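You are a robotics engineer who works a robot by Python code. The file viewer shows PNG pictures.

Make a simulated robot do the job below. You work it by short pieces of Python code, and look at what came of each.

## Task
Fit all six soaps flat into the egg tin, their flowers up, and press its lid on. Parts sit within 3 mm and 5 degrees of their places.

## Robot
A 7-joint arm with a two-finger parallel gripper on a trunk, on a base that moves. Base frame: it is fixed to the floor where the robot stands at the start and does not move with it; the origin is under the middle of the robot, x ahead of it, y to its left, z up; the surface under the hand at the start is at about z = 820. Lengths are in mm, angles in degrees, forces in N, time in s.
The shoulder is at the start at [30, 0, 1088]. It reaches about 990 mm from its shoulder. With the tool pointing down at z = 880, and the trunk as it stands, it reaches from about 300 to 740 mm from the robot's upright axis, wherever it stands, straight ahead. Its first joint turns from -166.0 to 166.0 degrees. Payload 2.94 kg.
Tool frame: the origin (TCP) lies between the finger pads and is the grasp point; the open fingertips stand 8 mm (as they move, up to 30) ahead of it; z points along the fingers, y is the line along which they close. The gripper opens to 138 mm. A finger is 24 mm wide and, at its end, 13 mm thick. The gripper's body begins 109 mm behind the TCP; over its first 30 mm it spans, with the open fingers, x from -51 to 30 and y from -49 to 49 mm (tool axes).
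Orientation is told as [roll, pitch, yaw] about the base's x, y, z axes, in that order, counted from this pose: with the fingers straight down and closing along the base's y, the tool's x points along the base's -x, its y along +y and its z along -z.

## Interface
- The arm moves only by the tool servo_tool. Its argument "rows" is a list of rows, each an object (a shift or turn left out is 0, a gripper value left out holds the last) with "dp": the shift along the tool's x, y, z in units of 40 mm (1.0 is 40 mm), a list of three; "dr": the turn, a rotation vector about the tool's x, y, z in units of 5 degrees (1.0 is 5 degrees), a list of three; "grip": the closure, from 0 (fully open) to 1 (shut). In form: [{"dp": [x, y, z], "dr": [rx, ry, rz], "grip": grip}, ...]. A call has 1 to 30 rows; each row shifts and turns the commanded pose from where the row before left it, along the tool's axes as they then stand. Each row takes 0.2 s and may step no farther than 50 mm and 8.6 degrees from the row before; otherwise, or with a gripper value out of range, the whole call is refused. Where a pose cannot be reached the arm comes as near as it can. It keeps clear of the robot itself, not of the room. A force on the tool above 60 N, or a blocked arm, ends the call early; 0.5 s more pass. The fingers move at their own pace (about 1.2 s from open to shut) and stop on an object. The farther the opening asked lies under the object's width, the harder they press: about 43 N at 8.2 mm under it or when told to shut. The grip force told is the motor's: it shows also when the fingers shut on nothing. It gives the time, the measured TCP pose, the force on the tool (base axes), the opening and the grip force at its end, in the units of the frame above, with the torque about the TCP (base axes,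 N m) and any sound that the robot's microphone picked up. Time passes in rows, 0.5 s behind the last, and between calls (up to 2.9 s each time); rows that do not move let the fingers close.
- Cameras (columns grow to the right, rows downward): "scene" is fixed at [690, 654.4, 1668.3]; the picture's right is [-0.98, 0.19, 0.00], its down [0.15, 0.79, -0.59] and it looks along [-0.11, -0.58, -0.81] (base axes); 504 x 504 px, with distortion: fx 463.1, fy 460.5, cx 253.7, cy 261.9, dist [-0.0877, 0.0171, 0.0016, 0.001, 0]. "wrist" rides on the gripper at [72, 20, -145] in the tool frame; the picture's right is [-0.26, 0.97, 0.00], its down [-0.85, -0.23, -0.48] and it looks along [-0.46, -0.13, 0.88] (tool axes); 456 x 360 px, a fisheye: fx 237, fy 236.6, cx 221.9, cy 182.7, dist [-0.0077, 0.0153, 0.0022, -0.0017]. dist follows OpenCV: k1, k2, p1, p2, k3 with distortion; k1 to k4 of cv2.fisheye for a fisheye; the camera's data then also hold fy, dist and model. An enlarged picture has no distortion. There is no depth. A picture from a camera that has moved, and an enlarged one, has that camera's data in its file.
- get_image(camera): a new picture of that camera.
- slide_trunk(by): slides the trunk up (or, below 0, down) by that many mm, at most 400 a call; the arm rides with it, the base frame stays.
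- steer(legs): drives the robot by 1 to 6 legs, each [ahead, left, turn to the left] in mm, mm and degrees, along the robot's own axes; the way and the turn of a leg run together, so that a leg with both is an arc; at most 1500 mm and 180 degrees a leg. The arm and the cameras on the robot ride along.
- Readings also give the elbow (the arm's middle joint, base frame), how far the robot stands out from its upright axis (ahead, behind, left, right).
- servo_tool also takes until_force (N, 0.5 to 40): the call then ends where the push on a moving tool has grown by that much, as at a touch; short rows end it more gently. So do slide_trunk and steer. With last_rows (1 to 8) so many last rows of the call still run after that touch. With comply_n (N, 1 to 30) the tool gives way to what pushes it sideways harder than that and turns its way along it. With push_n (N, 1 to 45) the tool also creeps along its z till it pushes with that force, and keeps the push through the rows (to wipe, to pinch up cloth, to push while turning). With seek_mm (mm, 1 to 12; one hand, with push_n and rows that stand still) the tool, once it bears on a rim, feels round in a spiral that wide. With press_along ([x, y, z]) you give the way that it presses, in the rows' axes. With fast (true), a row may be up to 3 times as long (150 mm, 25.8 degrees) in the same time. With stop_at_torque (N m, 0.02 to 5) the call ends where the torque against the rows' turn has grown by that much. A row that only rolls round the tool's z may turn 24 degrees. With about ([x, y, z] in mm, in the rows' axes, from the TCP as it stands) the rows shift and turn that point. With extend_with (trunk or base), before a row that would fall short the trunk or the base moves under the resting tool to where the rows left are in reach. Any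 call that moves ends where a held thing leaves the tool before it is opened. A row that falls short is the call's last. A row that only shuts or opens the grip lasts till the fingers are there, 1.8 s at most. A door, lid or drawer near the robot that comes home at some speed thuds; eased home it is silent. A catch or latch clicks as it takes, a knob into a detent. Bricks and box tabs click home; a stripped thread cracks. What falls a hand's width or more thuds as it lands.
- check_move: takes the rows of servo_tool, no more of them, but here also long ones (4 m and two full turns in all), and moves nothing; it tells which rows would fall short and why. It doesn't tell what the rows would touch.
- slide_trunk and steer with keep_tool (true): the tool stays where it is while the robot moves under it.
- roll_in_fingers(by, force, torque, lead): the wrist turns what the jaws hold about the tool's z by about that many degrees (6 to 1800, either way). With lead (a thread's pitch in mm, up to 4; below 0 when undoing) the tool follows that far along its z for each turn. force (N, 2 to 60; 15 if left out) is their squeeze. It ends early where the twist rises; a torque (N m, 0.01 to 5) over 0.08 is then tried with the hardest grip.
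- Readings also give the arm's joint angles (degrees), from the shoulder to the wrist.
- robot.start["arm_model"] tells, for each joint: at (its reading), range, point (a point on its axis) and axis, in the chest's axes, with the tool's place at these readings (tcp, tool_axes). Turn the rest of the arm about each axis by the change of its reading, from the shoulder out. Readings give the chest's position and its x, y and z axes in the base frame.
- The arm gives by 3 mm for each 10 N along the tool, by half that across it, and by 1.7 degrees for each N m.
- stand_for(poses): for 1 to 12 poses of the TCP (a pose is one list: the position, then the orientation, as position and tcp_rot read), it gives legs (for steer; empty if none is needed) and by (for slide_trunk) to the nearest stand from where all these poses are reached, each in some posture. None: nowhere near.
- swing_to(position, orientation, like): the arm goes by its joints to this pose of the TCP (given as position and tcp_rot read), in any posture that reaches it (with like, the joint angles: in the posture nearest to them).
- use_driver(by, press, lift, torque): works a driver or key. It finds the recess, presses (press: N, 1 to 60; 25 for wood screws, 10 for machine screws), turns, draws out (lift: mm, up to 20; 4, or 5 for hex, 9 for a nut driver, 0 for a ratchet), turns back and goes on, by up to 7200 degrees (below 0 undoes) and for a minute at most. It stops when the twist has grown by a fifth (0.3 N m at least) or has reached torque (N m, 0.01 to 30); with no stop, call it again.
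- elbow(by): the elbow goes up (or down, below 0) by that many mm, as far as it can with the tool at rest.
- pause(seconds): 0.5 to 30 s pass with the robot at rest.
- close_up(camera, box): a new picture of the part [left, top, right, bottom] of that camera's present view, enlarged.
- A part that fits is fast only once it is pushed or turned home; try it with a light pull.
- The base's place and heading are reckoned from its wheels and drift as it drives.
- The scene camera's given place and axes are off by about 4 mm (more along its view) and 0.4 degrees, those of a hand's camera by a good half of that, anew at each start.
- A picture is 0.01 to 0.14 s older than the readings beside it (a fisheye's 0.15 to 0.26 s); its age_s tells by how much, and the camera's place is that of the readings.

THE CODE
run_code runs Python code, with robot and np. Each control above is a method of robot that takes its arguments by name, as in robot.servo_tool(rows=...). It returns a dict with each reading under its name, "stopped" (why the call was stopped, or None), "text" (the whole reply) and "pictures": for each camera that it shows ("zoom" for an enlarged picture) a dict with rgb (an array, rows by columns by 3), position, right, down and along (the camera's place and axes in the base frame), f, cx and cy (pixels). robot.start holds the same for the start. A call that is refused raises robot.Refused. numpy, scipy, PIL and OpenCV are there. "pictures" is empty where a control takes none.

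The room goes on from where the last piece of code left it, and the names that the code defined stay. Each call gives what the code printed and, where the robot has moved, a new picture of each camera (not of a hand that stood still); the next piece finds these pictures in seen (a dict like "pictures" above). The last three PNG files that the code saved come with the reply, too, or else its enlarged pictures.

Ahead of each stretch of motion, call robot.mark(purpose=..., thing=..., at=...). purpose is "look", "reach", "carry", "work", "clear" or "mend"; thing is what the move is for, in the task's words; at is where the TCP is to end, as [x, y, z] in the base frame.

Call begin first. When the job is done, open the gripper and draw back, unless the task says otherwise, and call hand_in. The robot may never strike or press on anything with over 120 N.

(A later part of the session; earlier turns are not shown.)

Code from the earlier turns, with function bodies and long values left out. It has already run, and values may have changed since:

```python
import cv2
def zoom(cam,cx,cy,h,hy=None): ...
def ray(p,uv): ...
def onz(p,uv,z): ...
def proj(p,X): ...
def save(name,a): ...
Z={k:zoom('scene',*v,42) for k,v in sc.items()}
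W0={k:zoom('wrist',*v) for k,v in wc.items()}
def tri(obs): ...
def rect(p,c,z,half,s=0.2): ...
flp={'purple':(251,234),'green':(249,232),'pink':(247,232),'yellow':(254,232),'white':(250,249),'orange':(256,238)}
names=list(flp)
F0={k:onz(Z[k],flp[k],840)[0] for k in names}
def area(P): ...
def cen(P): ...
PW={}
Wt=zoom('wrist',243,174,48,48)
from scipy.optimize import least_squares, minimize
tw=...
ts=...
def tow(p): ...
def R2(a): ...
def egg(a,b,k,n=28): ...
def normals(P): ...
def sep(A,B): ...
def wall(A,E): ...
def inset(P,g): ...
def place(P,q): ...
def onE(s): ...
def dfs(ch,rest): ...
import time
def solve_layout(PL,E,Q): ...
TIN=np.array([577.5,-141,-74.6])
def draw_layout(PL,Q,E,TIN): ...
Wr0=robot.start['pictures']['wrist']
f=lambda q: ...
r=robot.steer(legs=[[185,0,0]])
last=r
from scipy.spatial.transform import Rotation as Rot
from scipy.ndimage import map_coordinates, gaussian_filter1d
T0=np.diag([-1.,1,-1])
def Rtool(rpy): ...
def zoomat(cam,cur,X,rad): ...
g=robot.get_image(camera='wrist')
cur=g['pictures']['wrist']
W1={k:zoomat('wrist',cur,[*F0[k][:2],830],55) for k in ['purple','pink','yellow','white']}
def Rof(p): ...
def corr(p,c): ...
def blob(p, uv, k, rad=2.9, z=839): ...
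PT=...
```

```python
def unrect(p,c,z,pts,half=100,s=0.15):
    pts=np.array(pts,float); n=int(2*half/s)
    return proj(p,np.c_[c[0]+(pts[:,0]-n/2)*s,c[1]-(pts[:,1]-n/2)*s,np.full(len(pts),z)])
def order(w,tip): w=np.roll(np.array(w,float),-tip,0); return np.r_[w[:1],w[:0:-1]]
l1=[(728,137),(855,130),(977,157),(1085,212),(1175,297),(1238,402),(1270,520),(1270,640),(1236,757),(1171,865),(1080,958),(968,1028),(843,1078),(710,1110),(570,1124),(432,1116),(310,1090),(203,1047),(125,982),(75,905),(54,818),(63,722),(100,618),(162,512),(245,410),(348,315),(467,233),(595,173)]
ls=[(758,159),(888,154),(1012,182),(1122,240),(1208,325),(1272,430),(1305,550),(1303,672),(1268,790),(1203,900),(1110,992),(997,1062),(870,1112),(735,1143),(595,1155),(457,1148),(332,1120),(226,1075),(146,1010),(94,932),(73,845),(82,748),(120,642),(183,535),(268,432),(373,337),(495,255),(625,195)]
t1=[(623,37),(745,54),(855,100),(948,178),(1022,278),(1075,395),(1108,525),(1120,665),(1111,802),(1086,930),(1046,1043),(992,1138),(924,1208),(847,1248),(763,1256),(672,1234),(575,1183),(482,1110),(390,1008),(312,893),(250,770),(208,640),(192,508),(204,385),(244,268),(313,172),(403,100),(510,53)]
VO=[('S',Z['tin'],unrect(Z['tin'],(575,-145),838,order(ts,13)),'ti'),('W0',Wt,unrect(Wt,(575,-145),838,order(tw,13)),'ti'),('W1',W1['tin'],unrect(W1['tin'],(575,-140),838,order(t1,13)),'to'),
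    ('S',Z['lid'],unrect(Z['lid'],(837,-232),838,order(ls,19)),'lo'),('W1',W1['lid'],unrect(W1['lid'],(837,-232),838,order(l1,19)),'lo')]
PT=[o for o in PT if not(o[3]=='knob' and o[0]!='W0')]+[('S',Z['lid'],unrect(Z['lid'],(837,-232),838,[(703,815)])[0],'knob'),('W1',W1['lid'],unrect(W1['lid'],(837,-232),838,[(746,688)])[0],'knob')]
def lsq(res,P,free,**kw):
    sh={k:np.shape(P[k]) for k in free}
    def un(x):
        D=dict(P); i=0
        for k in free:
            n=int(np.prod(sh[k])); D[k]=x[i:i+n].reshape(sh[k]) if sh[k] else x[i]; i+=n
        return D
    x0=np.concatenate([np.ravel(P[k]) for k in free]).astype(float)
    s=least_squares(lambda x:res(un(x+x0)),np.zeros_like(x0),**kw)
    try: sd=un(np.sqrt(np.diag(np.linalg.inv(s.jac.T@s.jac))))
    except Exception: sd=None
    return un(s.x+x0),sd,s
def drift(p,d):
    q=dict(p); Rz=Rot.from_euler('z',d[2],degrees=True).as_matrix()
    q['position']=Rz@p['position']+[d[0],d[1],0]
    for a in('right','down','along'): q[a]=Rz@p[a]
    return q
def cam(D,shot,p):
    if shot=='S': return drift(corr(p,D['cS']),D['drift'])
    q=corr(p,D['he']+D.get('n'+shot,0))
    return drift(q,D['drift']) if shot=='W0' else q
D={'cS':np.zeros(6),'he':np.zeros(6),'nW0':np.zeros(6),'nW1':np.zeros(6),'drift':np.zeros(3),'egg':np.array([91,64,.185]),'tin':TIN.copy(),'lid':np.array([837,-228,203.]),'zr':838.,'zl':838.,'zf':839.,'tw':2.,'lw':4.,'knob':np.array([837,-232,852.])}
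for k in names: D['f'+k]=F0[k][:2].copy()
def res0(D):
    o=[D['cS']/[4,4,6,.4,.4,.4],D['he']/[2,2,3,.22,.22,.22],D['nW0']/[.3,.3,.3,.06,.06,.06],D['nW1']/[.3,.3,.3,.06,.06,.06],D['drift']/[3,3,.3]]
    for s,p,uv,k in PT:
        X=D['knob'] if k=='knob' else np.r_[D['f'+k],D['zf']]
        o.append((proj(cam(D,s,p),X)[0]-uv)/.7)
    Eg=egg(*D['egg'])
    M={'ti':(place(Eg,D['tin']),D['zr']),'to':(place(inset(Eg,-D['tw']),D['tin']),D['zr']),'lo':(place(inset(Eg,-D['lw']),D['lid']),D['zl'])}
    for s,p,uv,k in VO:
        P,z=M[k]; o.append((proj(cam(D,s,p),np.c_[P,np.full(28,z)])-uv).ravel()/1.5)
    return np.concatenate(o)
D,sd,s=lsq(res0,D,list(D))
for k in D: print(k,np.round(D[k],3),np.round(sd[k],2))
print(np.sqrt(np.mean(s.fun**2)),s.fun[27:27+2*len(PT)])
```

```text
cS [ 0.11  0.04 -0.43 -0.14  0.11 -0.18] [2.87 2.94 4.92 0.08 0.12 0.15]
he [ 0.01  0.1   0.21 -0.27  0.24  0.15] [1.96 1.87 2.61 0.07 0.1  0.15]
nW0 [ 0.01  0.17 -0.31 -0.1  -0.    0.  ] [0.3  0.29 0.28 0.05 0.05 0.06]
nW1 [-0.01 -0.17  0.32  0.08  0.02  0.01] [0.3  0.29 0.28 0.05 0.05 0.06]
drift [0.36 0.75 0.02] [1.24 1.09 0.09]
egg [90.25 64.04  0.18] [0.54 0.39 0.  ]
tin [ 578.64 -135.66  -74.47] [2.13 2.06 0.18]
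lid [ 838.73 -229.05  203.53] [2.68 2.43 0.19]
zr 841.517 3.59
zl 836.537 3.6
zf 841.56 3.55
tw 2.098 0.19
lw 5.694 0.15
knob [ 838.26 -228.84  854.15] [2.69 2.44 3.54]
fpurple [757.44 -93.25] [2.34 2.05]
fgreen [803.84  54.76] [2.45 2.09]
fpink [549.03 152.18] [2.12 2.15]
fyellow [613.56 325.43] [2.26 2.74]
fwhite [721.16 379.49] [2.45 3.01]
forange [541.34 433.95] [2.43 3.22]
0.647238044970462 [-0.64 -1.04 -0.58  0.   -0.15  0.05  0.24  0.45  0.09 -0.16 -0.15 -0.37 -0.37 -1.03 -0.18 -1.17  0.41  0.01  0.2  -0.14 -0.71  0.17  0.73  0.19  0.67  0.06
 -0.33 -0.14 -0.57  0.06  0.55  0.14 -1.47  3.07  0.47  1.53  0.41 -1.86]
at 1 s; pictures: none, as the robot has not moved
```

```python
def Ryaw(y): return Rtool([0,0,y])
def mkrows(p0,R0,poses,grips=None):
    rows=[]; p=np.array(p0,float); R=R0
    for i,(p1,R1) in enumerate(poses):
        row={'dp':(R.T@(p1-p)/40).tolist(),'dr':(np.degrees(Rot.from_matrix(R.T@R1).as_rotvec())/5).tolist()}
        if grips is not None: row['grip']=float(grips[i])
        rows.append(row); p,R=p1,R1
    return rows
def smooth_path(pts,rad=45):
    pts=[np.array(p,float) for p in pts]; out=[pts[0]]
    for i in range(1,len(pts)-1):
        a,b,c=pts[i-1],pts[i],pts[i+1]; la,lc=np.linalg.norm(a-b),np.linalg.norm(c-b)
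        u=b+(a-b)/la*min(rad,la/2); v=b+(c-b)/lc*min(rad,lc/2)
        for t in np.linspace(0,1,12): out.append((1-t)**2*u+2*t*(1-t)*b+t*t*v)
    out.append(pts[-1]); out=np.array(out); s=np.r_[0,np.cumsum(np.linalg.norm(np.diff(out,axis=0),axis=1)+1e-9)]
    return out,s
def plan(p0,rpy0,wps,rpy1,g0=None,g1=None,v=42,w=8.0,turn=(0,0),gspan=(0,1),nmin=2,rad=45):
    # turn: mm of path at the start and the end without turning
    out,s=smooth_path([p0]+list(wps),rad); L=s[-1]; rpy0=np.array(rpy0,float); rpy1=np.array(rpy1,float)
    ss=np.linspace(0,L,400); fr=np.clip((ss-turn[0])/max(L-turn[0]-turn[1],1e-6),0,1)
    cost=np.r_[0,np.cumsum(np.maximum(np.diff(ss)/v,np.diff(fr)*np.linalg.norm(rpy1-rpy0)/w))]
    n=max(nmin,int(np.ceil(cost[-1])))
    while True:
        sp=np.minimum(1,np.minimum((np.arange(n)+.8)/2.2,(n-np.arange(n)-.4)/2.4))
        if sp.sum()>=cost[-1]: break
        n+=1
    u=np.cumsum(sp)/sp.sum(); si=np.interp(u*cost[-1],cost,ss)
    poses=[(np.array([np.interp(x,s,out[:,j]) for j in range(3)]),Rtool(rpy0+(rpy1-rpy0)*np.interp(x,ss,fr))) for x in si]
    gr=None if g1 is None else g0+(g1-g0)*np.clip((u-gspan[0])/(gspan[1]-gspan[0]),0,1)
    return mkrows(p0,Rtool(rpy0),poses,gr),poses
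LOG=[]
def run(rows,**kw):
    global last
    last=robot.servo_tool(rows=rows,**kw); LOG.append(last)
    print('t',last['time'],'pos',last['position'],'rot',last['tcp_rot'],'F',last['force'],'T',last['wrist_torque'],'gap',last['finger_gap'],last['finger_force'],'stop',last['stopped'],'J',last['joint angles'],'chest',last['chest position'],{k:v for k,v in last.items() if k not in robot.start})
    return last
Rc0=Rtool(robot.start['tcp_rot']).T@Rof(Wr0); tc0=Rtool(robot.start['tcp_rot']).T@(Wr0['position']-robot.start['position'])
def tool_of(p):
    R=Rof(p)@Rc0.T; return p['position']-R@tc0,Rot.from_matrix(R@T0).as_euler('xyz',degrees=True)
print(tc0,tool_of(cur))
p0,e0=tool_of(cur)
rows,poses=plan(p0,e0,[[757.4,-93.3,950],[757.4,-93.3,895]],[0,0,5],0,0.66,gspan=(0,.9))
print(len(rows),robot.check_move(rows=rows)['text'])
robot.mark(purpose='reach',thing='purple soap',at=[757.4,-93.3,864])
r=run(rows); print(r['text'])
print(tool_of(r['pictures']['wrist']) if r['pictures'] else None)
```

```text
[  72.13   19.77 -144.6 ] (array([ 614.29, -140.19, 1100.11]), array([-0.04,  0.4 , -0.09]))
9 every row is in reach
t 3.6 pos [755.2, -90.4, 896.4] rot [-0.1, -0.1, 5.0] F [-0.5, 0.4, -0.4] T [-0.05, 0.0, -0.01] gap 46.3 0.0 stop None J [1.3, 38.6, -12.2, 88.7, 9.4, 53.5, -21.3] chest [183.2, -0.5, 1087.6] {"joints allow a turn about the tool's z of": [230.0, -190.0]}
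time: 3.6
position: [755.2, -90.4, 896.4]
tcp_rot: [-0.1, -0.1, 5.0]
force: [-0.5, 0.4, -0.4]
wrist_torque: [-0.05, 0.0, -0.01]
finger_gap: 46.3
finger_force: 0.0
joint angles: [1.3, 38.6, -12.2, 88.7, 9.4, 53.5, -21.3]
elbow: [465.7, -9.2, 1347.9]
joints allow a turn about the tool's z of: [230.0, -190.0]
trunk travel left (down, up): [-308.0, 146.0]
robot x, y, heading: [180.3, -0.2, 0.1]
stands out: [624.0, 283.0, 283.0, 283.0]
chest position: [183.2, -0.5, 1087.6]
chest axes: [[1.0, 0.0018, 0.0001], [-0.0018, 1.0, -0.0001], [-0.0001, 0.0001, 1.0]]
None
at 4 s; pictures: scene, wrist
```

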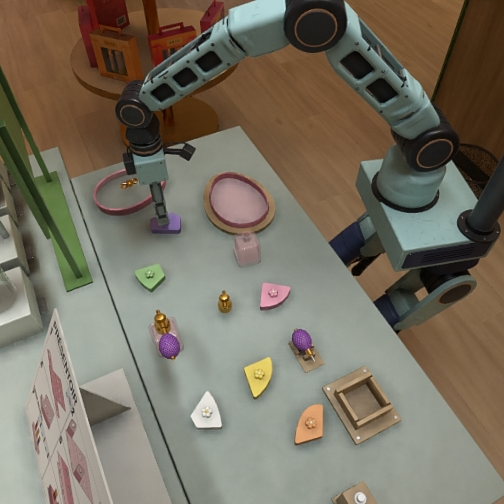

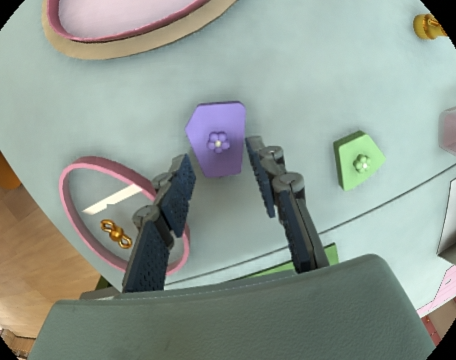

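```python
cur=robot.get_image(camera='wrist')['pictures']['wrist']
print(tool_of(seen['wrist']),tool_of(cur))
W2={'purple':zoomat('wrist',cur,[*D['fpurple'],830],55),'green':zoomat('wrist',cur,[*D['fgreen'],830],50),'tin':zoomat('wrist',cur,[600,-138,838],90),'lid':zoomat('wrist',cur,[837,-232,838],95),'full':cur}
S2=zoom('scene',160,200,42)
save('a.png',np.vstack([np.hstack([W2[k]['rgb'] for k in kk]) for kk in [['purple','green'],['tin','lid']]]))
save('b.png',cv2.resize(S2['rgb'],None,fx=2,fy=2,interpolation=cv2.INTER_CUBIC))
for k in('purple','green'):
    uv=proj(cam(D,'W2',W2[k]),np.r_[D['f'+k],D['zf']])[0]; print(k,uv)
print(proj(cam(D,'W2',W2['lid']),D['knob']))
```

```text
(array([756.61, -93.13, 896.37]), array([-0.18, -0.01,  4.88])) (array([756.61, -93.13, 896.37]), array([-0.18, -0.01,  4.88]))
purple [226.94 271.4 ]
green [239.92 269.95]
[[244.83 260.12]]
at 4 s; pictures: a.png, b.png
```

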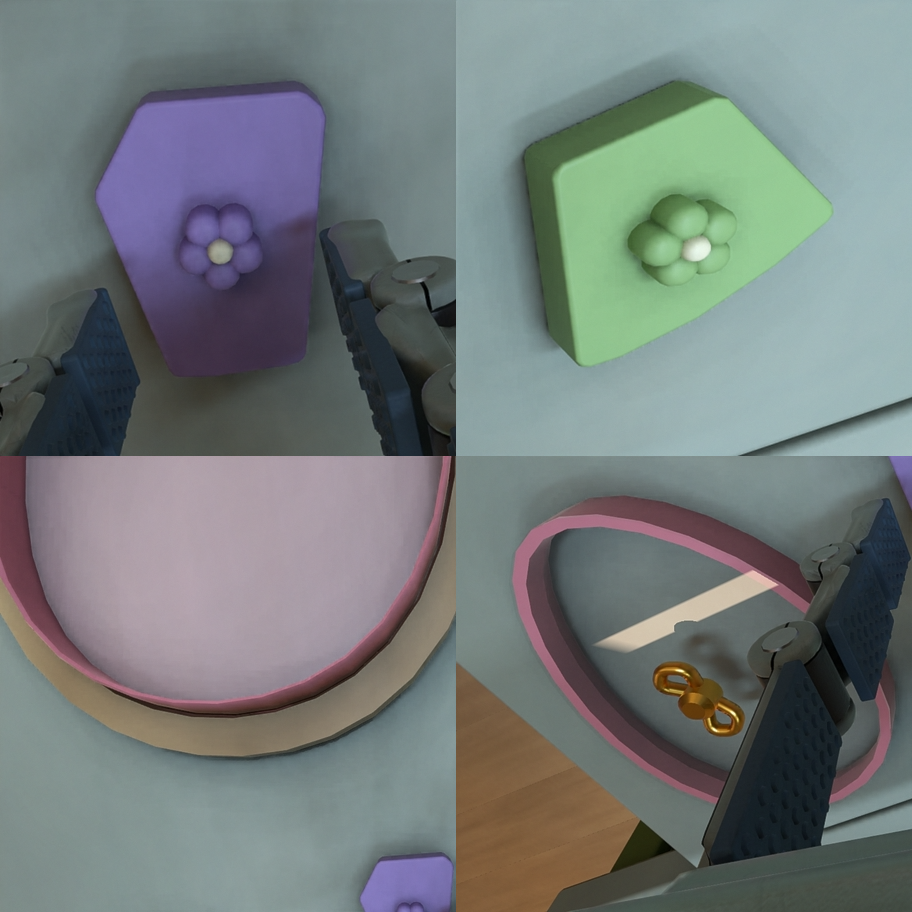

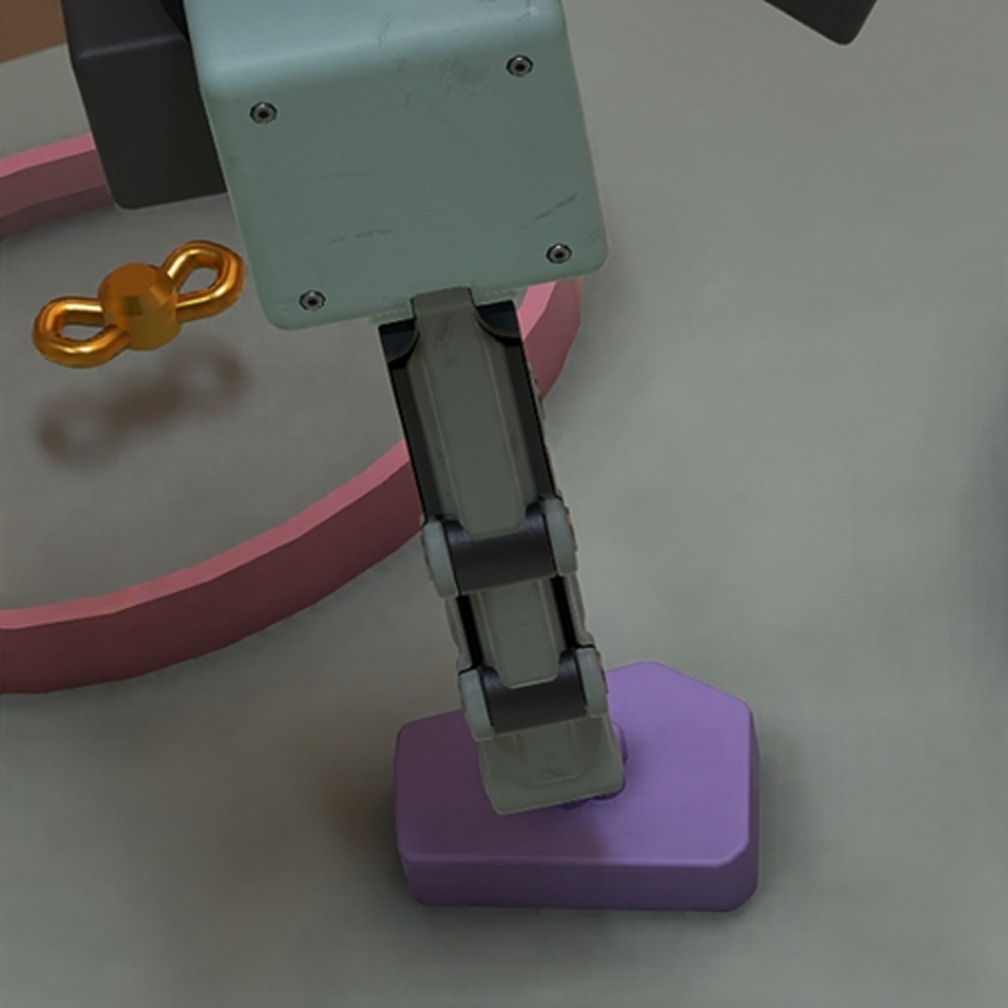

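```python
PT+=[('W2',W2['purple'],blob(W2['purple'],(220,251),'purple'),'purple'),('W2',W2['green'],blob(W2['green'],(240,249),'green'),'green'),('W2',W2['lid'],np.array([238.,251]),'knob')]
print(PT[-3][2],PT[-2][2])
for s_,p,uv,k in PT:
    if k in('purple','green','knob') and s_!='S': print(s_,k,[onz(p,uv,z+(12.5 if k=='knob' else 0))[0][:2] for z in (835,840,845)])
save('a.png',rect(W2['tin'],(575,-140),838,100,0.15))
save('b.png',rect(W2['lid'],(837,-232),838,100,0.15))
```

```text
[219.74 251.55] [239.87 248.6 ]
W0 purple [array([757.46, -95.17]), array([752.56, -95.49]), array([747.67, -95.8 ])]
W0 green [array([803.54,  53.71]), array([798.08,  51.57]), array([792.62,  49.43])]
W1 purple [array([758.56, -94.65]), array([755.93, -94.96]), array([753.31, -95.27])]
W0 knob [array([ 837.26, -231.04]), array([ 831.2 , -229.66]), array([ 825.15, -228.27])]
W1 knob [array([ 841.79, -232.54]), array([ 838.04, -231.13]), array([ 834.28, -229.72])]
W2 purple [array([753.08, -95.32]), array([751.38, -94.92]), array([749.68, -94.53])]
W2 green [array([800.12,  56.82]), array([797.27,  53.52]), array([794.43,  50.22])]
W2 knob [array([ 836.68, -235.64]), array([ 832.71, -231.59]), array([ 828.74, -227.54])]
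at 4 s; pictures: a.png, b.png
```

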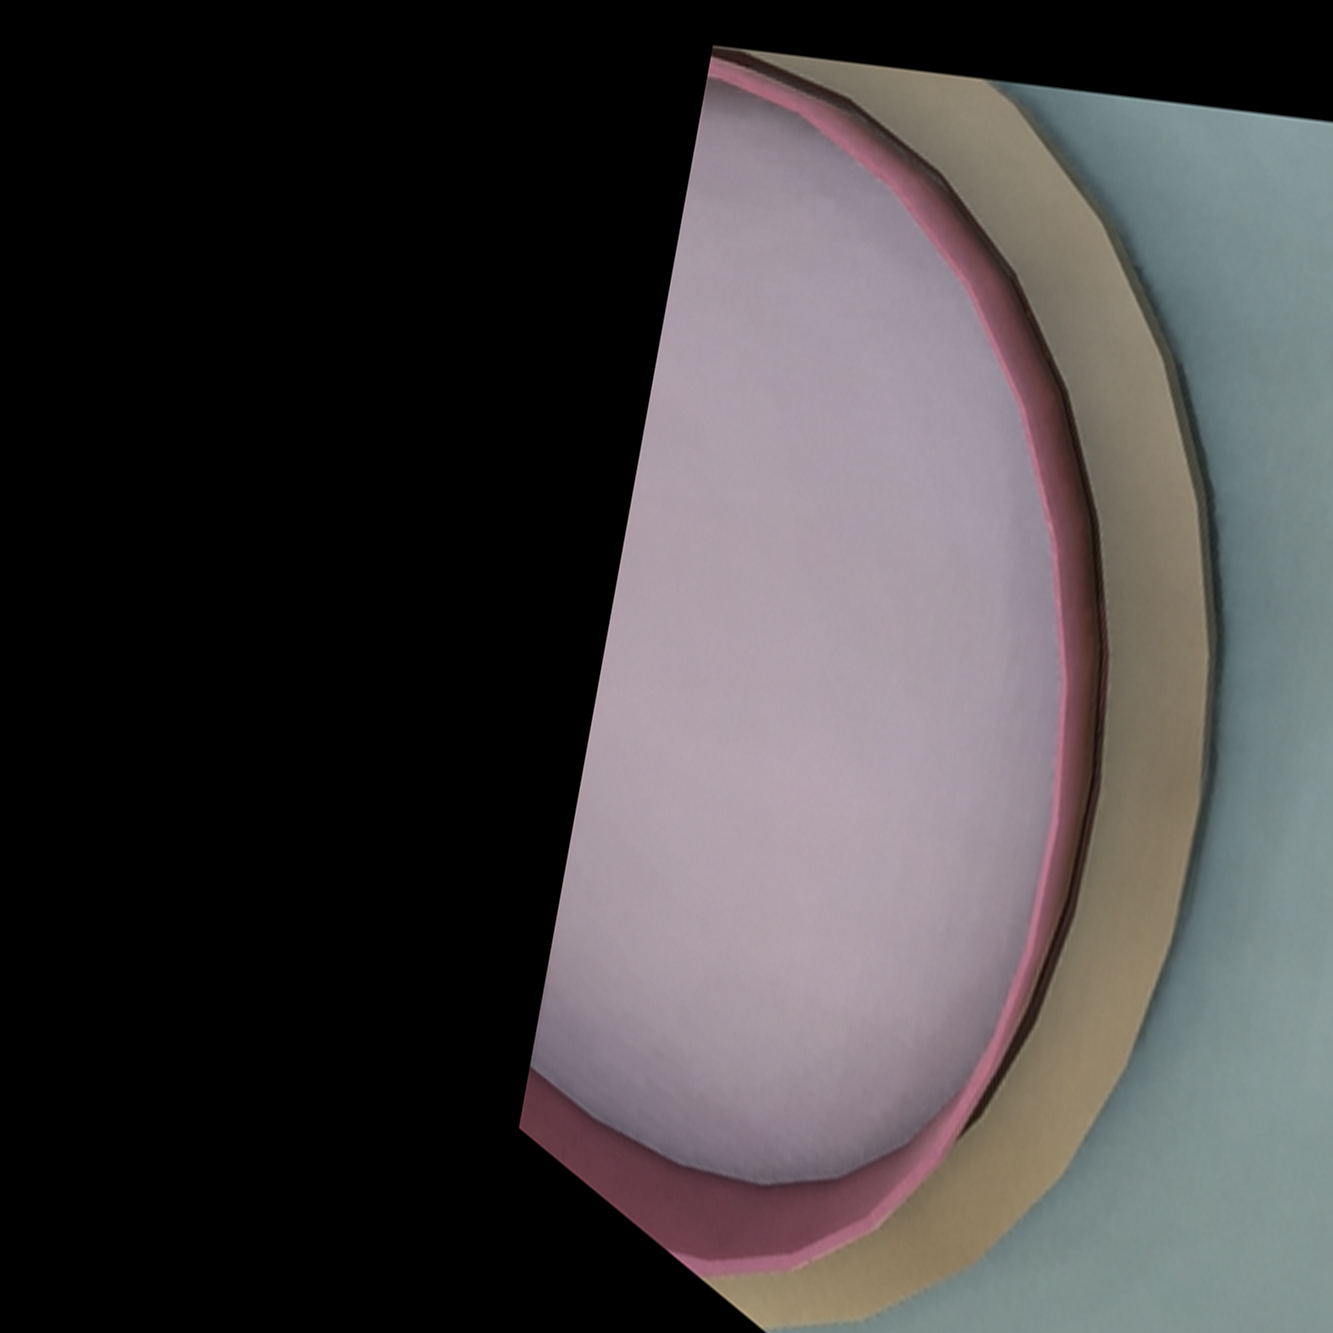

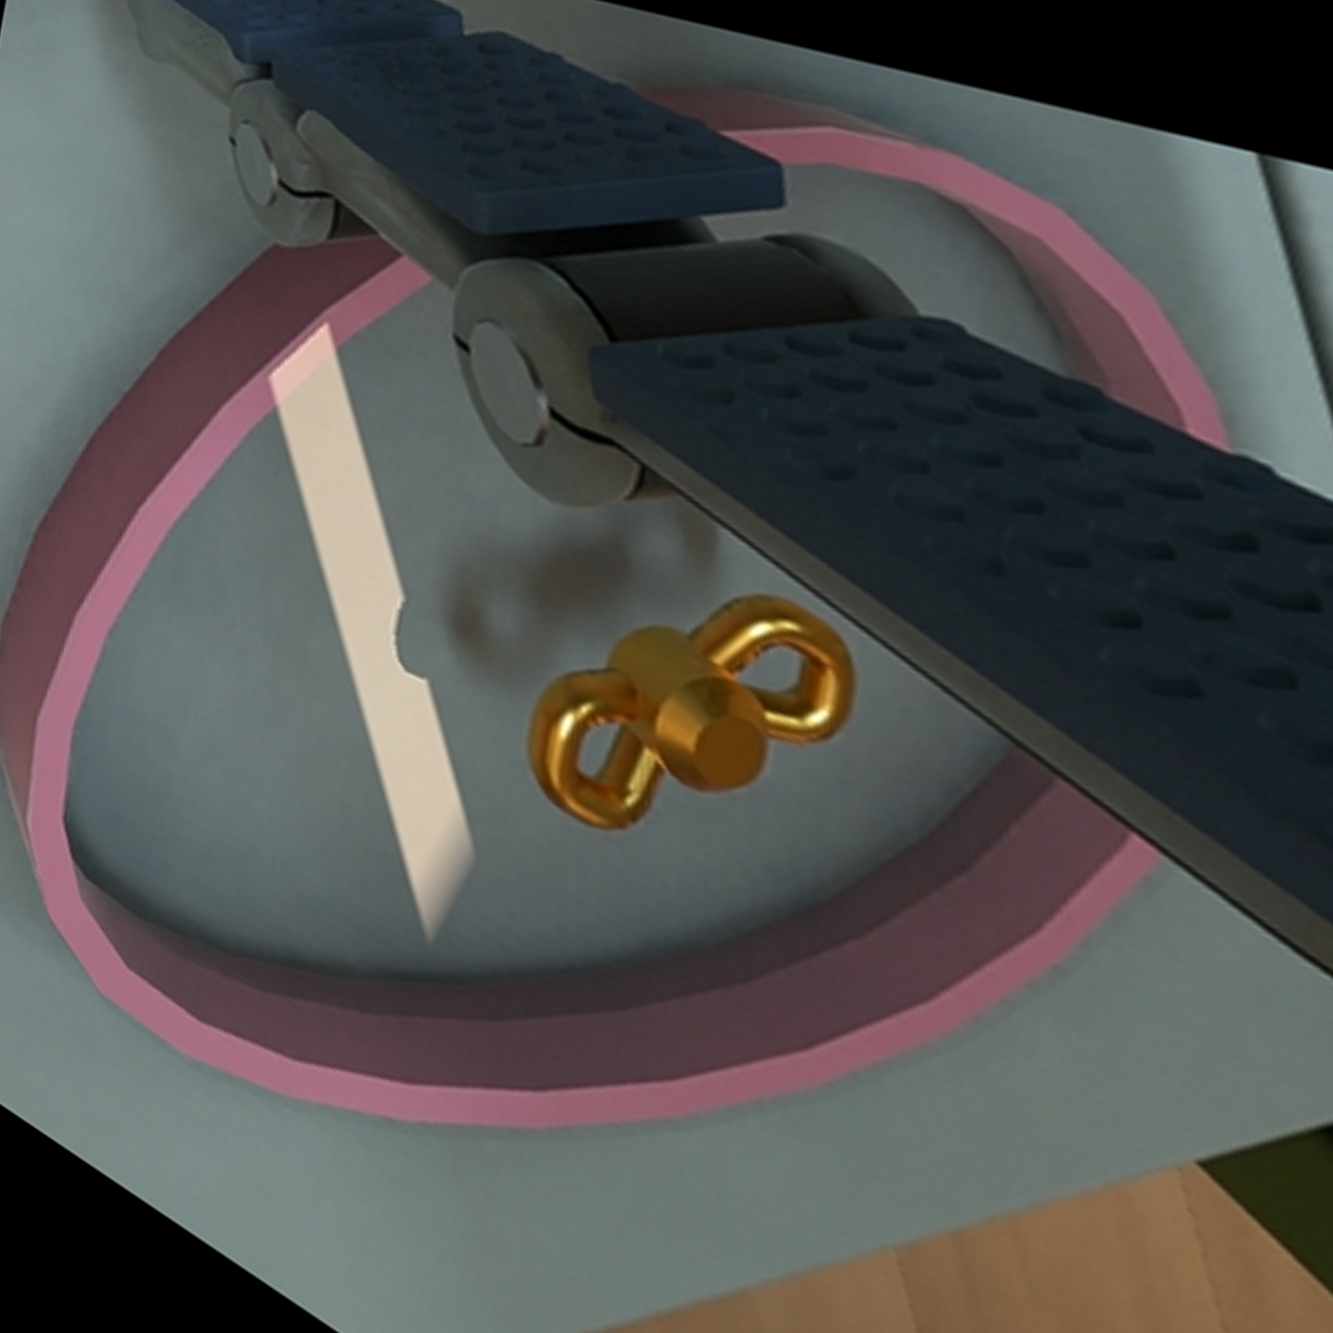

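```python
for i in range(4):
    r=robot.pause(seconds=0.7)
    c_=robot.get_image(camera='wrist')['pictures']['wrist']
    z_=zoomat('wrist',cur,[*D['fpurple'],830],55)
    print(r['time'],r['position'],r['tcp_rot'],r['chest position'],r['chest axes'][2],r['joint angles'],tool_of(c_),tool_of(z_)[0],c_['age_s'],blob(z_,(220,251),'purple'))
```

```text
4.3 [755.1, -90.4, 896.6] [-0.1, -0.2, 5.0] [183.3, -0.6, 1087.6] [0.0, 0.0, 1.0] [1.2, 38.6, -12.2, 88.8, 9.4, 53.5, -21.3] (array([756.54, -93.24, 896.49]), array([-0.2 , -0.02,  4.89])) [756.54 -93.24 896.49] 0.164 [217.52 253.57]
5.0 [755.1, -90.4, 896.6] [-0.1, -0.2, 5.0] [183.3, -0.6, 1087.6] [0.0, 0.0, 1.0] [1.2, 38.6, -12.2, 88.8, 9.4, 53.5, -21.3] (array([756.53, -93.24, 896.49]), array([-0.2 , -0.01,  4.89])) [756.53 -93.24 896.49] 0.167 [217.58 253.55]
5.7 [755.1, -90.4, 896.6] [-0.1, -0.2, 5.0] [183.3, -0.6, 1087.6] [0.0, 0.0, 1.0] [1.2, 38.6, -12.2, 88.8, 9.4, 53.5, -21.3] (array([756.53, -93.24, 896.48]), array([-0.19, -0.01,  4.89])) [756.53 -93.24 896.48] 0.17 [217.58 253.57]
6.4 [755.1, -90.4, 896.6] [-0.1, -0.2, 5.0] [183.3, -0.6, 1087.6] [0.0, 0.0, 1.0] [1.2, 38.6, -12.2, 88.8, 9.4, 53.5, -21.3] (array([756.53, -93.24, 896.48]), array([-0.19, -0.01,  4.89])) [756.53 -93.24 896.48] 0.173 [217.56 253.62]
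at 6 s; pictures: scene, wrist, 051_zoom.png, 054_zoom.png, 057_zoom.png
```

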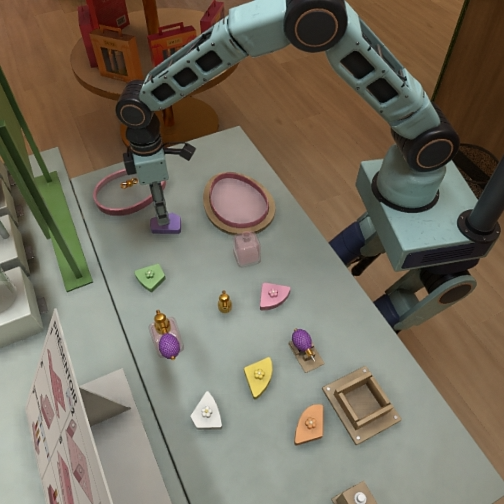

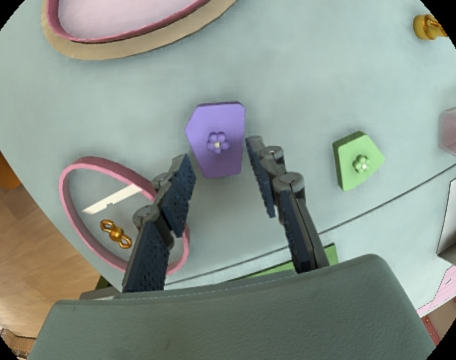

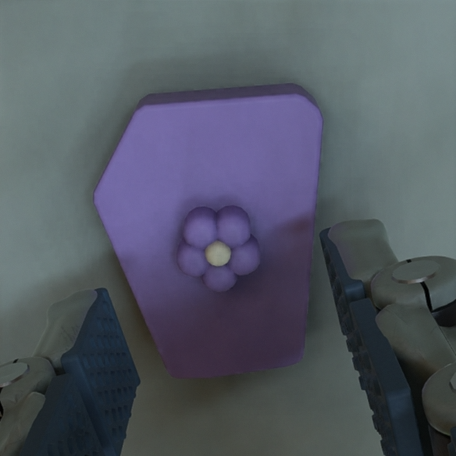

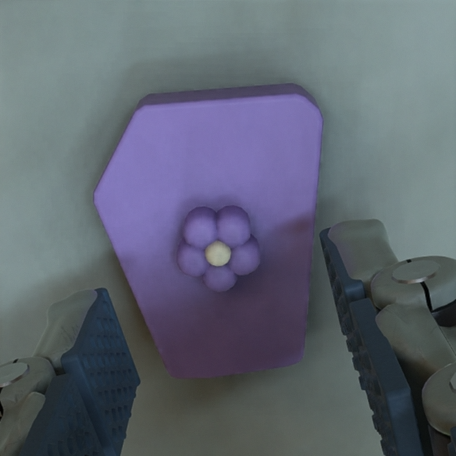

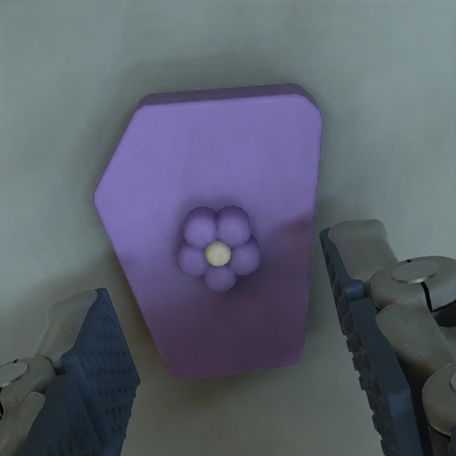

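```python
cur=robot.get_image(camera='wrist')['pictures']['wrist']
W2={'purple':zoomat('wrist',cur,[*D['fpurple'],830],55),'green':zoomat('wrist',cur,[*D['fgreen'],830],50),'tin':zoomat('wrist',cur,[600,-138,838],100),'lid':zoomat('wrist',cur,[837,-232,838],95),'full':cur}
S2=zoom('scene',160,200,42)
PT=[o for o in PT if o[0]!='W2']+[('W2',W2['purple'],blob(W2['purple'],(218,253),'purple'),'purple'),('W2',W2['green'],blob(W2['green'],(238,251),'green'),'green'),('W2',W2['lid'],np.array([237.,252]),'knob')]
def cam(D,shot,p):
    if shot[0]=='S': return corr(p,D['cS'])
    return corr(p,D['he']+D.get('n'+shot,0))
D['nW2']=np.zeros(6)
SG=np.array([1.3,1.3,1.3,.2,.2,.2])
def res0(D):
    o=[D['cS']/[4,4,6,.4,.4,.4],D['he']/[2,2,3,.22,.22,.22],D['nW0']/SG/1.5,D['nW1']/SG/2,D['nW2']/SG]
    for s,p,uv,k in PT:
        X=D['knob'] if k=='knob' else np.r_[D['f'+k],D['zf']]
        o.append((proj(cam(D,s,p),X)[0]-uv)/(1.5 if k=='knob' else .7))
    Eg=egg(*D['egg'])
    M={'ti':(place(Eg,D['tin']),D['zr']),'to':(place(inset(Eg,-D['tw']),D['tin']),D['zr']),'lo':(place(inset(Eg,-D['lw']),D['lid']),D['zl'])}
    for s,p,uv,k in VO:
        P,z=M[k]; o.append((proj(cam(D,s,p),np.c_[P,np.full(28,z)])-uv).ravel()/1.5)
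    return np.concatenate(o)
D.pop('drift',None)
D,sd,s=lsq(res0,D,list(D))
for k in D: print(k,np.round(D[k],3),np.round(sd[k],2))

def inset(P,g):
    n,_=normals(P); m=np.roll(n,1,0); return P-g*(n+m)/(1+(n*m).sum(1))[:,None]
def pose3(q):
    # x,y,yaw,z,roll,pitch
    R=Rot.from_rotvec(np.radians([q[4],q[5],0])).as_matrix()@Rot.from_euler('z',q[2],degrees=True).as_matrix()
    return R,np.array([q[0],q[1],q[3]])
def getq(M,st):
    q=M['q_'+st]
    if len(q)==6: return q
    k=st.split('@')[0]
    if k=='tin': z=M['zr']
    elif k=='nest': z=M['zn']
    elif k=='lid': z=M['zt']+M['hl']
    else: z=(M['zr']-M['ht'] if '@t' in st else M['zt'])+M['hs']
    return np.r_[q,z,0,0]
def loop(M,st,part):
    k=st.split('@')[0]; sg=1; r=0
    if k in names:
        r=M['rf']; P=inset(M['P'+k],r); z=-r if part=='top' else -M['hs']+r
    else:
        Eg=egg(*M['egg'])
        off,z,sg={'ti':(0,0,-1),'to':(M['tw'],0,1),'tf':(0,-M['ht'],-1),'no':(M['nw'],0,1),'lo':(M['lw'],0,1),'li':(M['lwi'],0,-1),'lb':(M['lw'],-M['hl'],1)}[part]
        P=inset(Eg,-off-M['g0'])
    R,t=pose3(getq(M,st)); n,_=normals(P)
    A=np.c_[P,np.full(len(P),z)]@R.T+t
    return A,np.roll(A,-1,0),sg*np.c_[n,np.zeros(len(P))]@R.T,r
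def parts(st):
    k=st.split('@')[0]
    return {'tin':['ti','to','tf'],'nest':['no'],'lid':['lo','li','lb']}.get(k,['top','bot'])
M={'cS':D['cS'],'he':D['he'],'nW0':D['nW0'],'nW1':D['nW1'],'nW2':D['nW2'],'egg':D['egg']-[1.5,1.5,0],'g0':1.5,'tw':D['tw'],'lw':D['lw'],'lwi':0.3,'ht':19.,'hl':17.,'hs':15.,'hb':9.5,'rf':.8,'nw':18.,'zr':D['zr'],'zn':D['zr']-14,'zt':D['zf']-24.5,'q_tin':D['tin'],'q_nest':D['tin'].copy(),'q_lid':D['lid']}
M['hl']=D['zl']-M['zt']
for k in names:
    w=onz(cam(D,'S',Z[k]),proj(Z[k],np.c_[PW[k],np.full(len(PW[k]),830)]),M['zt']+15)[:,:2]
    M['P'+k]=w-D['f'+k]; M['q_'+k]=np.r_[D['f'+k],0]
def overlay(M,shot,p,sts,S=2,obs=None):
    c=cam(M,shot,p); im=cv2.resize(p['rgb'],None,fx=S,fy=S,interpolation=cv2.INTER_CUBIC)
    for st in sts:
        for pt in parts(st):
            A,B,n,r=loop(M,st,pt); uv=(proj(c,A)+.5)*S-.5
            cv2.polylines(im,[np.round(np.clip(uv,-1e5,1e5)*16).astype(np.int32)],True,(255,255,0) if pt not in('bot','tf','lb') else (0,255,255),1,cv2.LINE_AA,4)
    if obs:
        for o in obs:
            if o['pic'] is p:
                for uv in o['uv']: cv2.circle(im,tuple(int(v) for v in np.round(((uv+.5)*S-.5)*16)),24,(255,0,0),-1,cv2.LINE_AA,4)
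    return im
save('a.png',np.hstack([overlay(M,'W2',W2['tin'],['tin','nest']),overlay(M,'W2',W2['green'],['green'])]))
save('b.png',np.hstack([overlay(M,'S',Z['tin'],['tin','nest']),overlay(M,'S',Z['lid'],['lid'])]))
```

```text
cS [ 1.84 -0.77  4.17 -0.09  0.13 -0.14] [2.78 2.59 4.21 0.08 0.12 0.16]
he [ 0.23  0.58  0.08 -0.15  0.13  0.14] [1.91 1.87 2.65 0.16 0.16 0.17]
nW0 [ 0.18 -0.62 -0.61 -0.08  0.04  0.02] [1.34 1.33 1.38 0.16 0.15 0.15]
nW1 [-1.63 -2.51 -0.08  0.02  0.09  0.06] [1.16 1.29 1.18 0.17 0.15 0.15]
egg [89.83 63.72  0.18] [0.42 0.31 0.  ]
tin [ 575.86 -136.41  -74.55] [2.29 2.23 0.19]
lid [ 834.5  -229.66  203.47] [2.7  2.53 0.19]
zr 843.008 3.11
zl 838.105 3.15
zf 842.879 3.09
tw 2.073 0.19
lw 5.643 0.16
knob [ 833.94 -229.54  855.49] [2.75 2.59 3.15]
fpurple [753.85 -94.46] [2.4  2.22]
fgreen [800.03  52.78] [2.42 2.18]
fpink [546.74 150.18] [2.17 2.14]
fyellow [611.16 322.5 ] [2.26 2.43]
fwhite [718.29 376.1 ] [2.4  2.59]
forange [539.44 430.63] [2.38 2.73]
nW2 [ 0.42  1.15  0.31 -0.1   0.07  0.09] [1.08 1.07 1.15 0.19 0.17 0.15]
at 6 s; pictures: a.png
```

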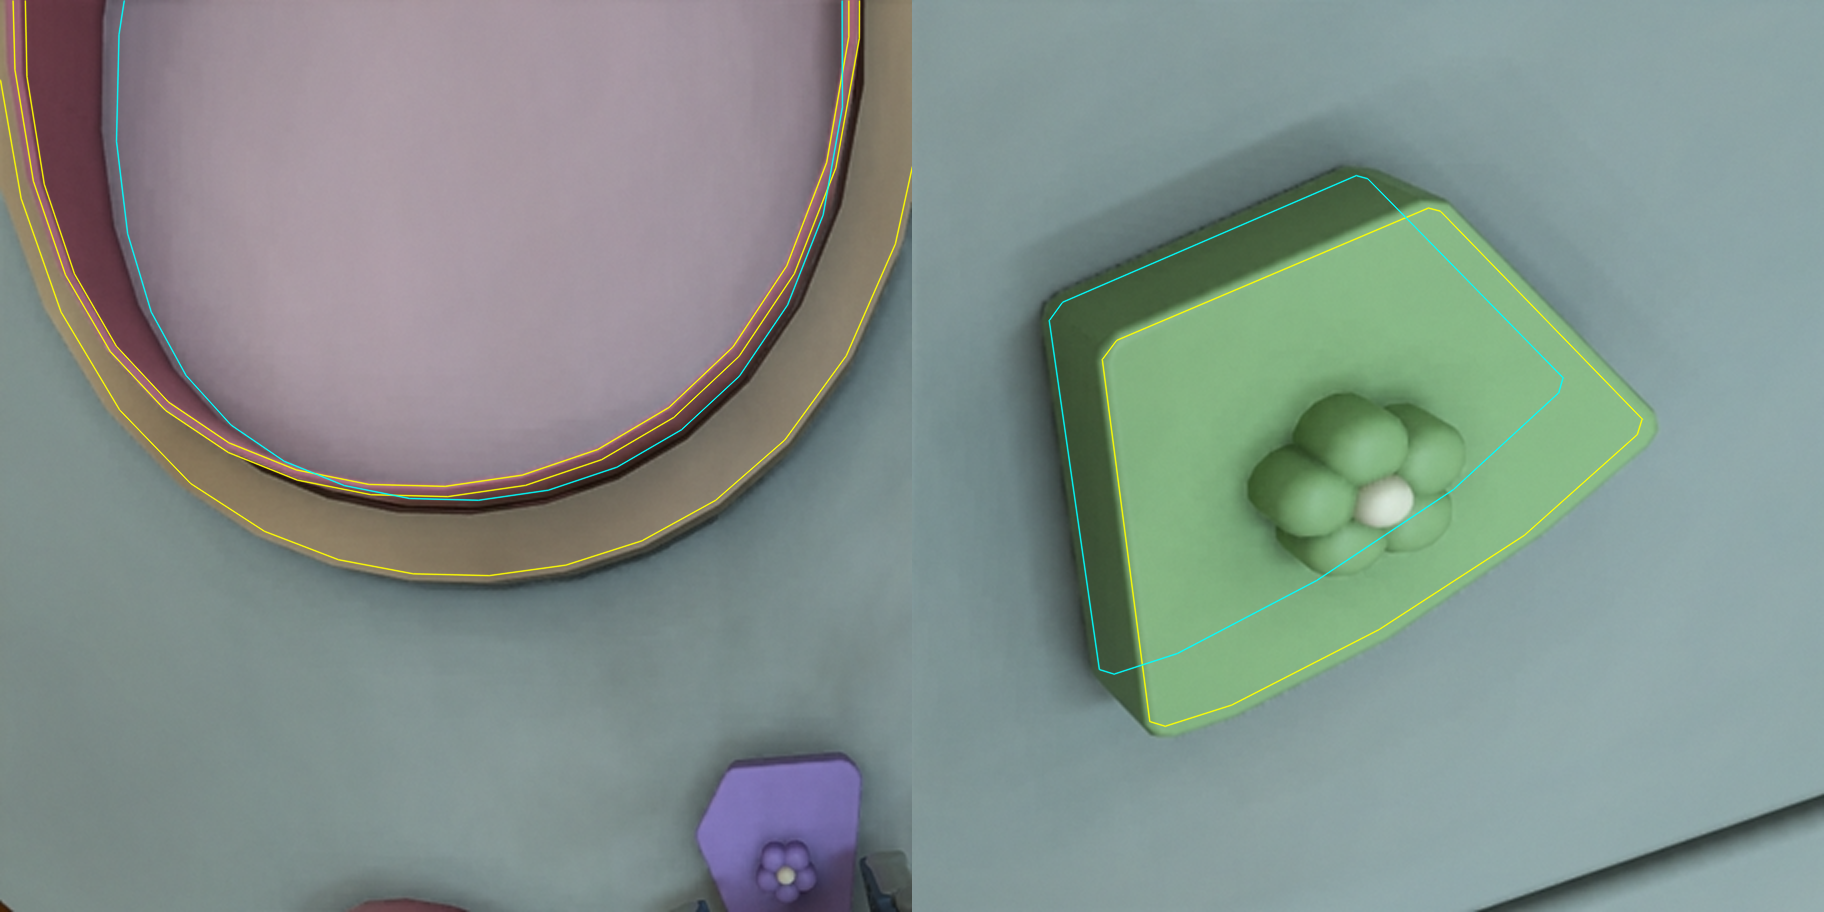

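```python
M['ht']=16.;M['nw']=19.3
def unit(v): return v/np.linalg.norm(v,axis=-1,keepdims=True)
HUE={'purple':(240,290),'green':(85,135),'pink':(305,350),'yellow':(42,68),'orange':(15,38),'tin':(320,360),'lid':(315,360),'nest':(22,60)}
def hsv(c):
    return cv2.cvtColor((np.clip(c,0,255)/255).astype(np.float32).reshape(-1,1,3),cv2.COLOR_RGB2HSV).reshape(-1,3)
def find_edges(M,shot,p,st,win,mask=None,only=None,step=2.0,thr=3.0):
    c=cam(M,shot,p); C=c['position']; img=p['rgb'].astype(np.float32); H,W=img.shape[:2]; out=[]; k=st.split('@')[0]
    for pt in (only or parts(st)):
        A,B,n,r=loop(M,st,pt); L=np.linalg.norm(B-A,axis=1); idx=[];T=[]
        for i in range(len(A)):
            if L[i]<4.5: continue
            m=max(1,int((L[i]-3)/step)); idx+=[i]*m; T+=list((1.5+(L[i]-3)*(np.arange(m)+.5)/m)/L[i])
        idx=np.array(idx);T=np.array(T)[:,None]; X=A[idx]*(1-T)+B[idx]*T; e=unit((B-A)[idx]); N=n[idx]
        v=C-X; al=np.arctan2((v*N).sum(1),v[:,2]); ta=np.tan(al)
        m=unit(np.cross(e,v)); m*=np.sign((m*N).sum(1))[:,None]
        fac=np.ones(len(X))
        if pt=='top': ok=(ta<-.01)|(ta>.16); fac=np.where(ta>0,np.sin(np.radians(62)-al),1)
        elif pt=='bot': ok=ta>.05
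        elif pt in('ti','li'): ok=(ta<-.01)|(ta>.2)
        elif pt=='to': ok=(ta<-.15)
        elif pt in('lo','no'): ok=(ta<-.01)|(ta>.25)
        elif pt in('tf','lb'): ok=ta>.08
        X=X+m*(r*fac)[:,None]
        Rm=np.array([c['right'],c['down'],c['along']]); ok&=((X-C)@Rm[2])>20
        uv=proj(c,X); te=unit(proj(c,X+e*.5)-uv); ne=np.c_[-te[:,1],te[:,0]]
        pm=((proj(c,X+m*.5)-uv)*ne).sum(1)*2; ne*=np.sign(pm)[:,None]; pm=np.abs(pm)
        wp=np.maximum(win*pm,2.0)
        ok&=(uv[:,0]>wp+4)&(uv[:,0]<W-wp-5)&(uv[:,1]>wp+4)&(uv[:,1]<H-wp-5)
        if mask is not None:
            ii=np.clip(np.round(uv).astype(int),0,[W-1,H-1]); ok&=~mask[ii[:,1],ii[:,0]]
        R_=[]
        for j in np.nonzero(ok)[0]:
            s=np.arange(-wp[j]-3,wp[j]+3.01,.25); tt=np.linspace(-1,1,5)*max(1.5,.8*pm[j])
            G=(uv[j]+s[:,None,None]*ne[j]+tt[None,:,None]*te[j]).astype(np.float32)
            pr=cv2.remap(img,G[...,0],G[...,1],cv2.INTER_CUBIC).mean(1)
            g=np.linalg.norm(gaussian_filter1d(pr,3.0,axis=0,order=1),axis=1)*4
            pk=np.nonzero((g[1:-1]>g[:-2])&(g[1:-1]>=g[2:])&(np.abs(s[1:-1])<=wp[j])&(g[1:-1]>thr))[0]+1
            if not len(pk): continue
            b=pk[np.argmax(g[pk]*np.exp(-.5*(s[pk]/wp[j])**2))]
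            so=s[b]+.25*.5*(g[b-1]-g[b+1])/(g[b-1]-2*g[b]+g[b+1])
            h_,s_,v_=hsv(pr[max(b-9,0)])[0]
            if k=='white':
                if s_>.2 or v_<.3: continue
            else:
                lo,hi=HUE[k]
                if not(((h_-lo)%360)<=hi-lo+(8 if hi==360 else 0) and s_>.13 and v_>.17): continue
            R_.append((j,uv[j]+so*ne[j]))
        if R_:
            J=np.array([a for a,_ in R_]); U=np.array([b for _,b in R_])
            d=unit(ray({**p,'right':np.eye(3)[0],'down':np.eye(3)[1],'along':np.eye(3)[2]},U))
            sig=np.hypot(.12,.4/pm[J])*np.where((fac[J]!=1)|(pt in('bot','lb','tf')),2.,1.)*1.5
            out.append(dict(shot=shot,pic=p,st=st,pt=pt,idx=idx[J],uv=U,d=d,fac=fac[J],sig=sig))
    return out
def eres(M,obs,raw=False):
    Lc={};Cc={};o=[]
    for ob in obs:
        key=(ob['st'],ob['pt'])
        if key not in Lc: Lc[key]=loop(M,*key)
        if ob['shot'] not in Cc:
            c=cam(M,ob['shot'],ob['pic']); Cc[ob['shot']]=(c['position'],np.array([c['right'],c['down'],c['along']]))
        A,B,n,r=Lc[key]; C,Rm=Cc[ob['shot']]; i=ob['idx']
        m=unit(np.cross((B-A)[i],ob['d']@Rm)); s=(m*(C-A[i])).sum(1)*np.sign((m*n[i]).sum(1))-r*ob['fac']
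        o.append(s if raw else s/ob['sig'])
    if raw: return o
    x=np.concatenate(o); return np.sign(x)*np.sqrt(np.log1p(x*x))
def bead(M,st):
    R,t=pose3(getq(M,st)); return t+R[:,2]*M['hb']
VIEWS=[('S',Z[k],[k]) for k in names]+[('S',Z['tin'],['tin','nest']),('S',Z['lid'],['lid'])]
VIEWS+=[('W0',W0[k],[k]) for k in names]+[('W0',Wt,['tin','nest']),('W0',W0['lid'],['lid'])]
VIEWS+=[('W1',W1[k],[k]) for k in ['purple','pink','yellow','white','lid']]+[('W1',W1['tin'],['tin','nest'])]
VIEWS+=[('W2',W2[k],[k]) for k in ['purple','green','lid']]+[('W2',W2['tin'],['tin','nest'])]
Pinit={k:M['P'+k].copy() for k in names}
LOOSE={'nW0':1.5,'nW1':2.5}
def resG(M):
    o=[M['cS']/[4,4,6,.4,.4,.4],M['he']/[2,2,3,.22,.22,.22],[(M['rf']-.8)/.3,(M['g0']-1.5)/3]]
    o+=[M[k]/SG/LOOSE.get(k,1) for k in M if k.startswith('nW')]
    o+=[(M['P'+k]-Pinit[k]).ravel()/.7 for k in names]
    for s,p,uv,k in PT:
        if k!='knob': o.append((proj(cam(M,s,p),bead(M,k))[0]-uv)/.7)
    o.append(eres(M,OBS)); return np.concatenate(o)
free=[k for k in M if k not in ['q_'+n for n in names]]
t0=time.time()
for win in (1.3,.7):
    OBS=[o for s,p,sts in VIEWS for st in sts for o in find_edges(M,s,p,st,win,step=3)]
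    M,sd,s=lsq(resG,M,free,max_nfev=4,x_scale='jac'); print(len(s.fun),np.sqrt(np.mean(s.fun**2)),time.time()-t0)
for k in free:
    if k[0]!='P': print(k,np.round(M[k],3).tolist(),np.round(sd[k],2))
for ob,x in zip(OBS,eres(M,OBS,True)): print(ob['shot'],ob['st'],ob['pt'],len(x),'%.2f %.2f'%(np.median(x),x.std()),end=' | ')
```

```text
3493 0.6963583047336982 6.25381064414978
3464 0.56721482779951 11.948030233383179
cS [1.787, -0.767, 4.083, -0.089, 0.123, -0.142] [0.4  1.52 2.02 0.03 0.02 0.02]
he [0.23, 0.584, 0.165, -0.154, 0.129, 0.141] [0.92 1.32 2.19 0.13 0.13 0.13]
nW0 [0.156, -0.626, -0.506, -0.079, 0.035, 0.023] [0.93 0.97 1.01 0.13 0.13 0.13]
nW1 [-1.623, -2.483, -0.053, 0.017, 0.093, 0.06] [0.93 0.97 1.   0.13 0.13 0.13]
nW2 [0.455, 1.101, 0.479, -0.082, 0.077, 0.113] [0.92 0.95 1.   0.13 0.13 0.13]
egg [88.329, 62.277, 0.175] [1.03 1.03 0.  ]
g0 1.526 1.01
tw 2.099 0.04
lw 5.667 0.04
lwi 0.312 0.04
ht 16.17 0.12
hl 19.743 0.09
hs 15.097 0.2
hb 9.424 0.14
rf 0.565 0.2
nw 19.466 0.05
zr 842.969 2.49
zn 829.365 2.5
zt 818.407 2.5
q_tin [575.812, -136.396, -74.601] [0.11 0.11 0.06]
q_nest [575.849, -136.621, -74.26] [0.11 0.14 0.12]
q_lid [834.449, -229.666, 203.518] [0.14 0.12 0.06]
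S purple top 47 -0.04 0.16 | S purple bot 28 0.26 0.29 | S green top 48 0.03 0.14 | S green bot 24 -0.07 0.20 | S pink top 49 0.04 0.10 | S yellow top 27 0.08 0.06 | S yellow bot 31 0.16 0.23 | S white top 40 0.11 0.11 | S white bot 18 -0.10 0.33 | S orange top 43 0.07 0.07 | S orange bot 19 0.17 0.27 | S tin ti 105 -0.07 0.30 | S tin to 53 0.22 0.28 | S tin tf 63 0.13 0.34 | S nest no 86 0.03 0.23 | S lid lo 125 0.06 0.16 | S lid li 113 -0.04 0.13 | S lid lb 63 0.26 0.16 | W0 purple top 57 -0.15 0.23 | W0 purple bot 13 0.12 0.08 | W0 green top 37 -0.02 0.24 | W0 green bot 34 0.11 0.26 | W0 pink top 53 -0.00 0.08 | W0 pink bot 8 0.63 0.30 | W0 yellow top 49 0.09 0.06 | W0 yellow bot 24 0.66 0.51 | W0 white top 35 0.22 0.09 | W0 white bot 33 0.05 0.70 | W0 orange top 37 0.08 0.10 | W0 orange bot 17 0.48 0.28 | W0 tin ti 101 0.06 0.26 | W0 tin to 60 0.05 0.19 | W0 tin tf 66 0.20 0.14 | W0 nest no 57 0.19 0.24 | W0 lid lo 79 -0.02 0.27 | W0 lid li 74 0.07 0.25 | W0 lid lb 54 0.04 0.19 | W1 purple top 57 -0.06 0.15 | W1 purple bot 13 0.11 0.07 | W1 pink top 38 0.15 0.22 | W1 pink bot 17 0.20 0.15 | W1 yellow top 48 0.08 0.18 | W1 yellow bot 10 0.23 0.08 | W1 white top 50 0.10 0.18 | W1 white bot 33 -0.15 0.23 | W1 lid lo 122 -0.07 0.16 | W1 lid li 112 0.04 0.14 | W1 lid lb 49 0.16 0.11 | W1 tin ti 58 0.06 0.06 | W1 tin to 79 0.06 0.23 | W1 tin tf 117 0.13 0.14 | W1 nest no 127 0.61 0.18 | W2 purple top 49 0.09 0.20 | W2 purple bot 10 0.15 0.04 | W2 green top 53 0.03 0.14 | W2 green bot 23 0.09 0.25 | W2 lid lo 96 0.26 0.24 | W2 lid li 82 -0.31 0.24 | W2 lid lb 34 0.07 0.05 | W2 tin ti 60 -0.21 0.40 | W2 tin to 13 0.16 0.24 | W2 tin tf 20 0.01 0.29 | W2 nest no 20 0.03 0.21 |
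at 6 s; pictures: none, as the robot has not moved
```

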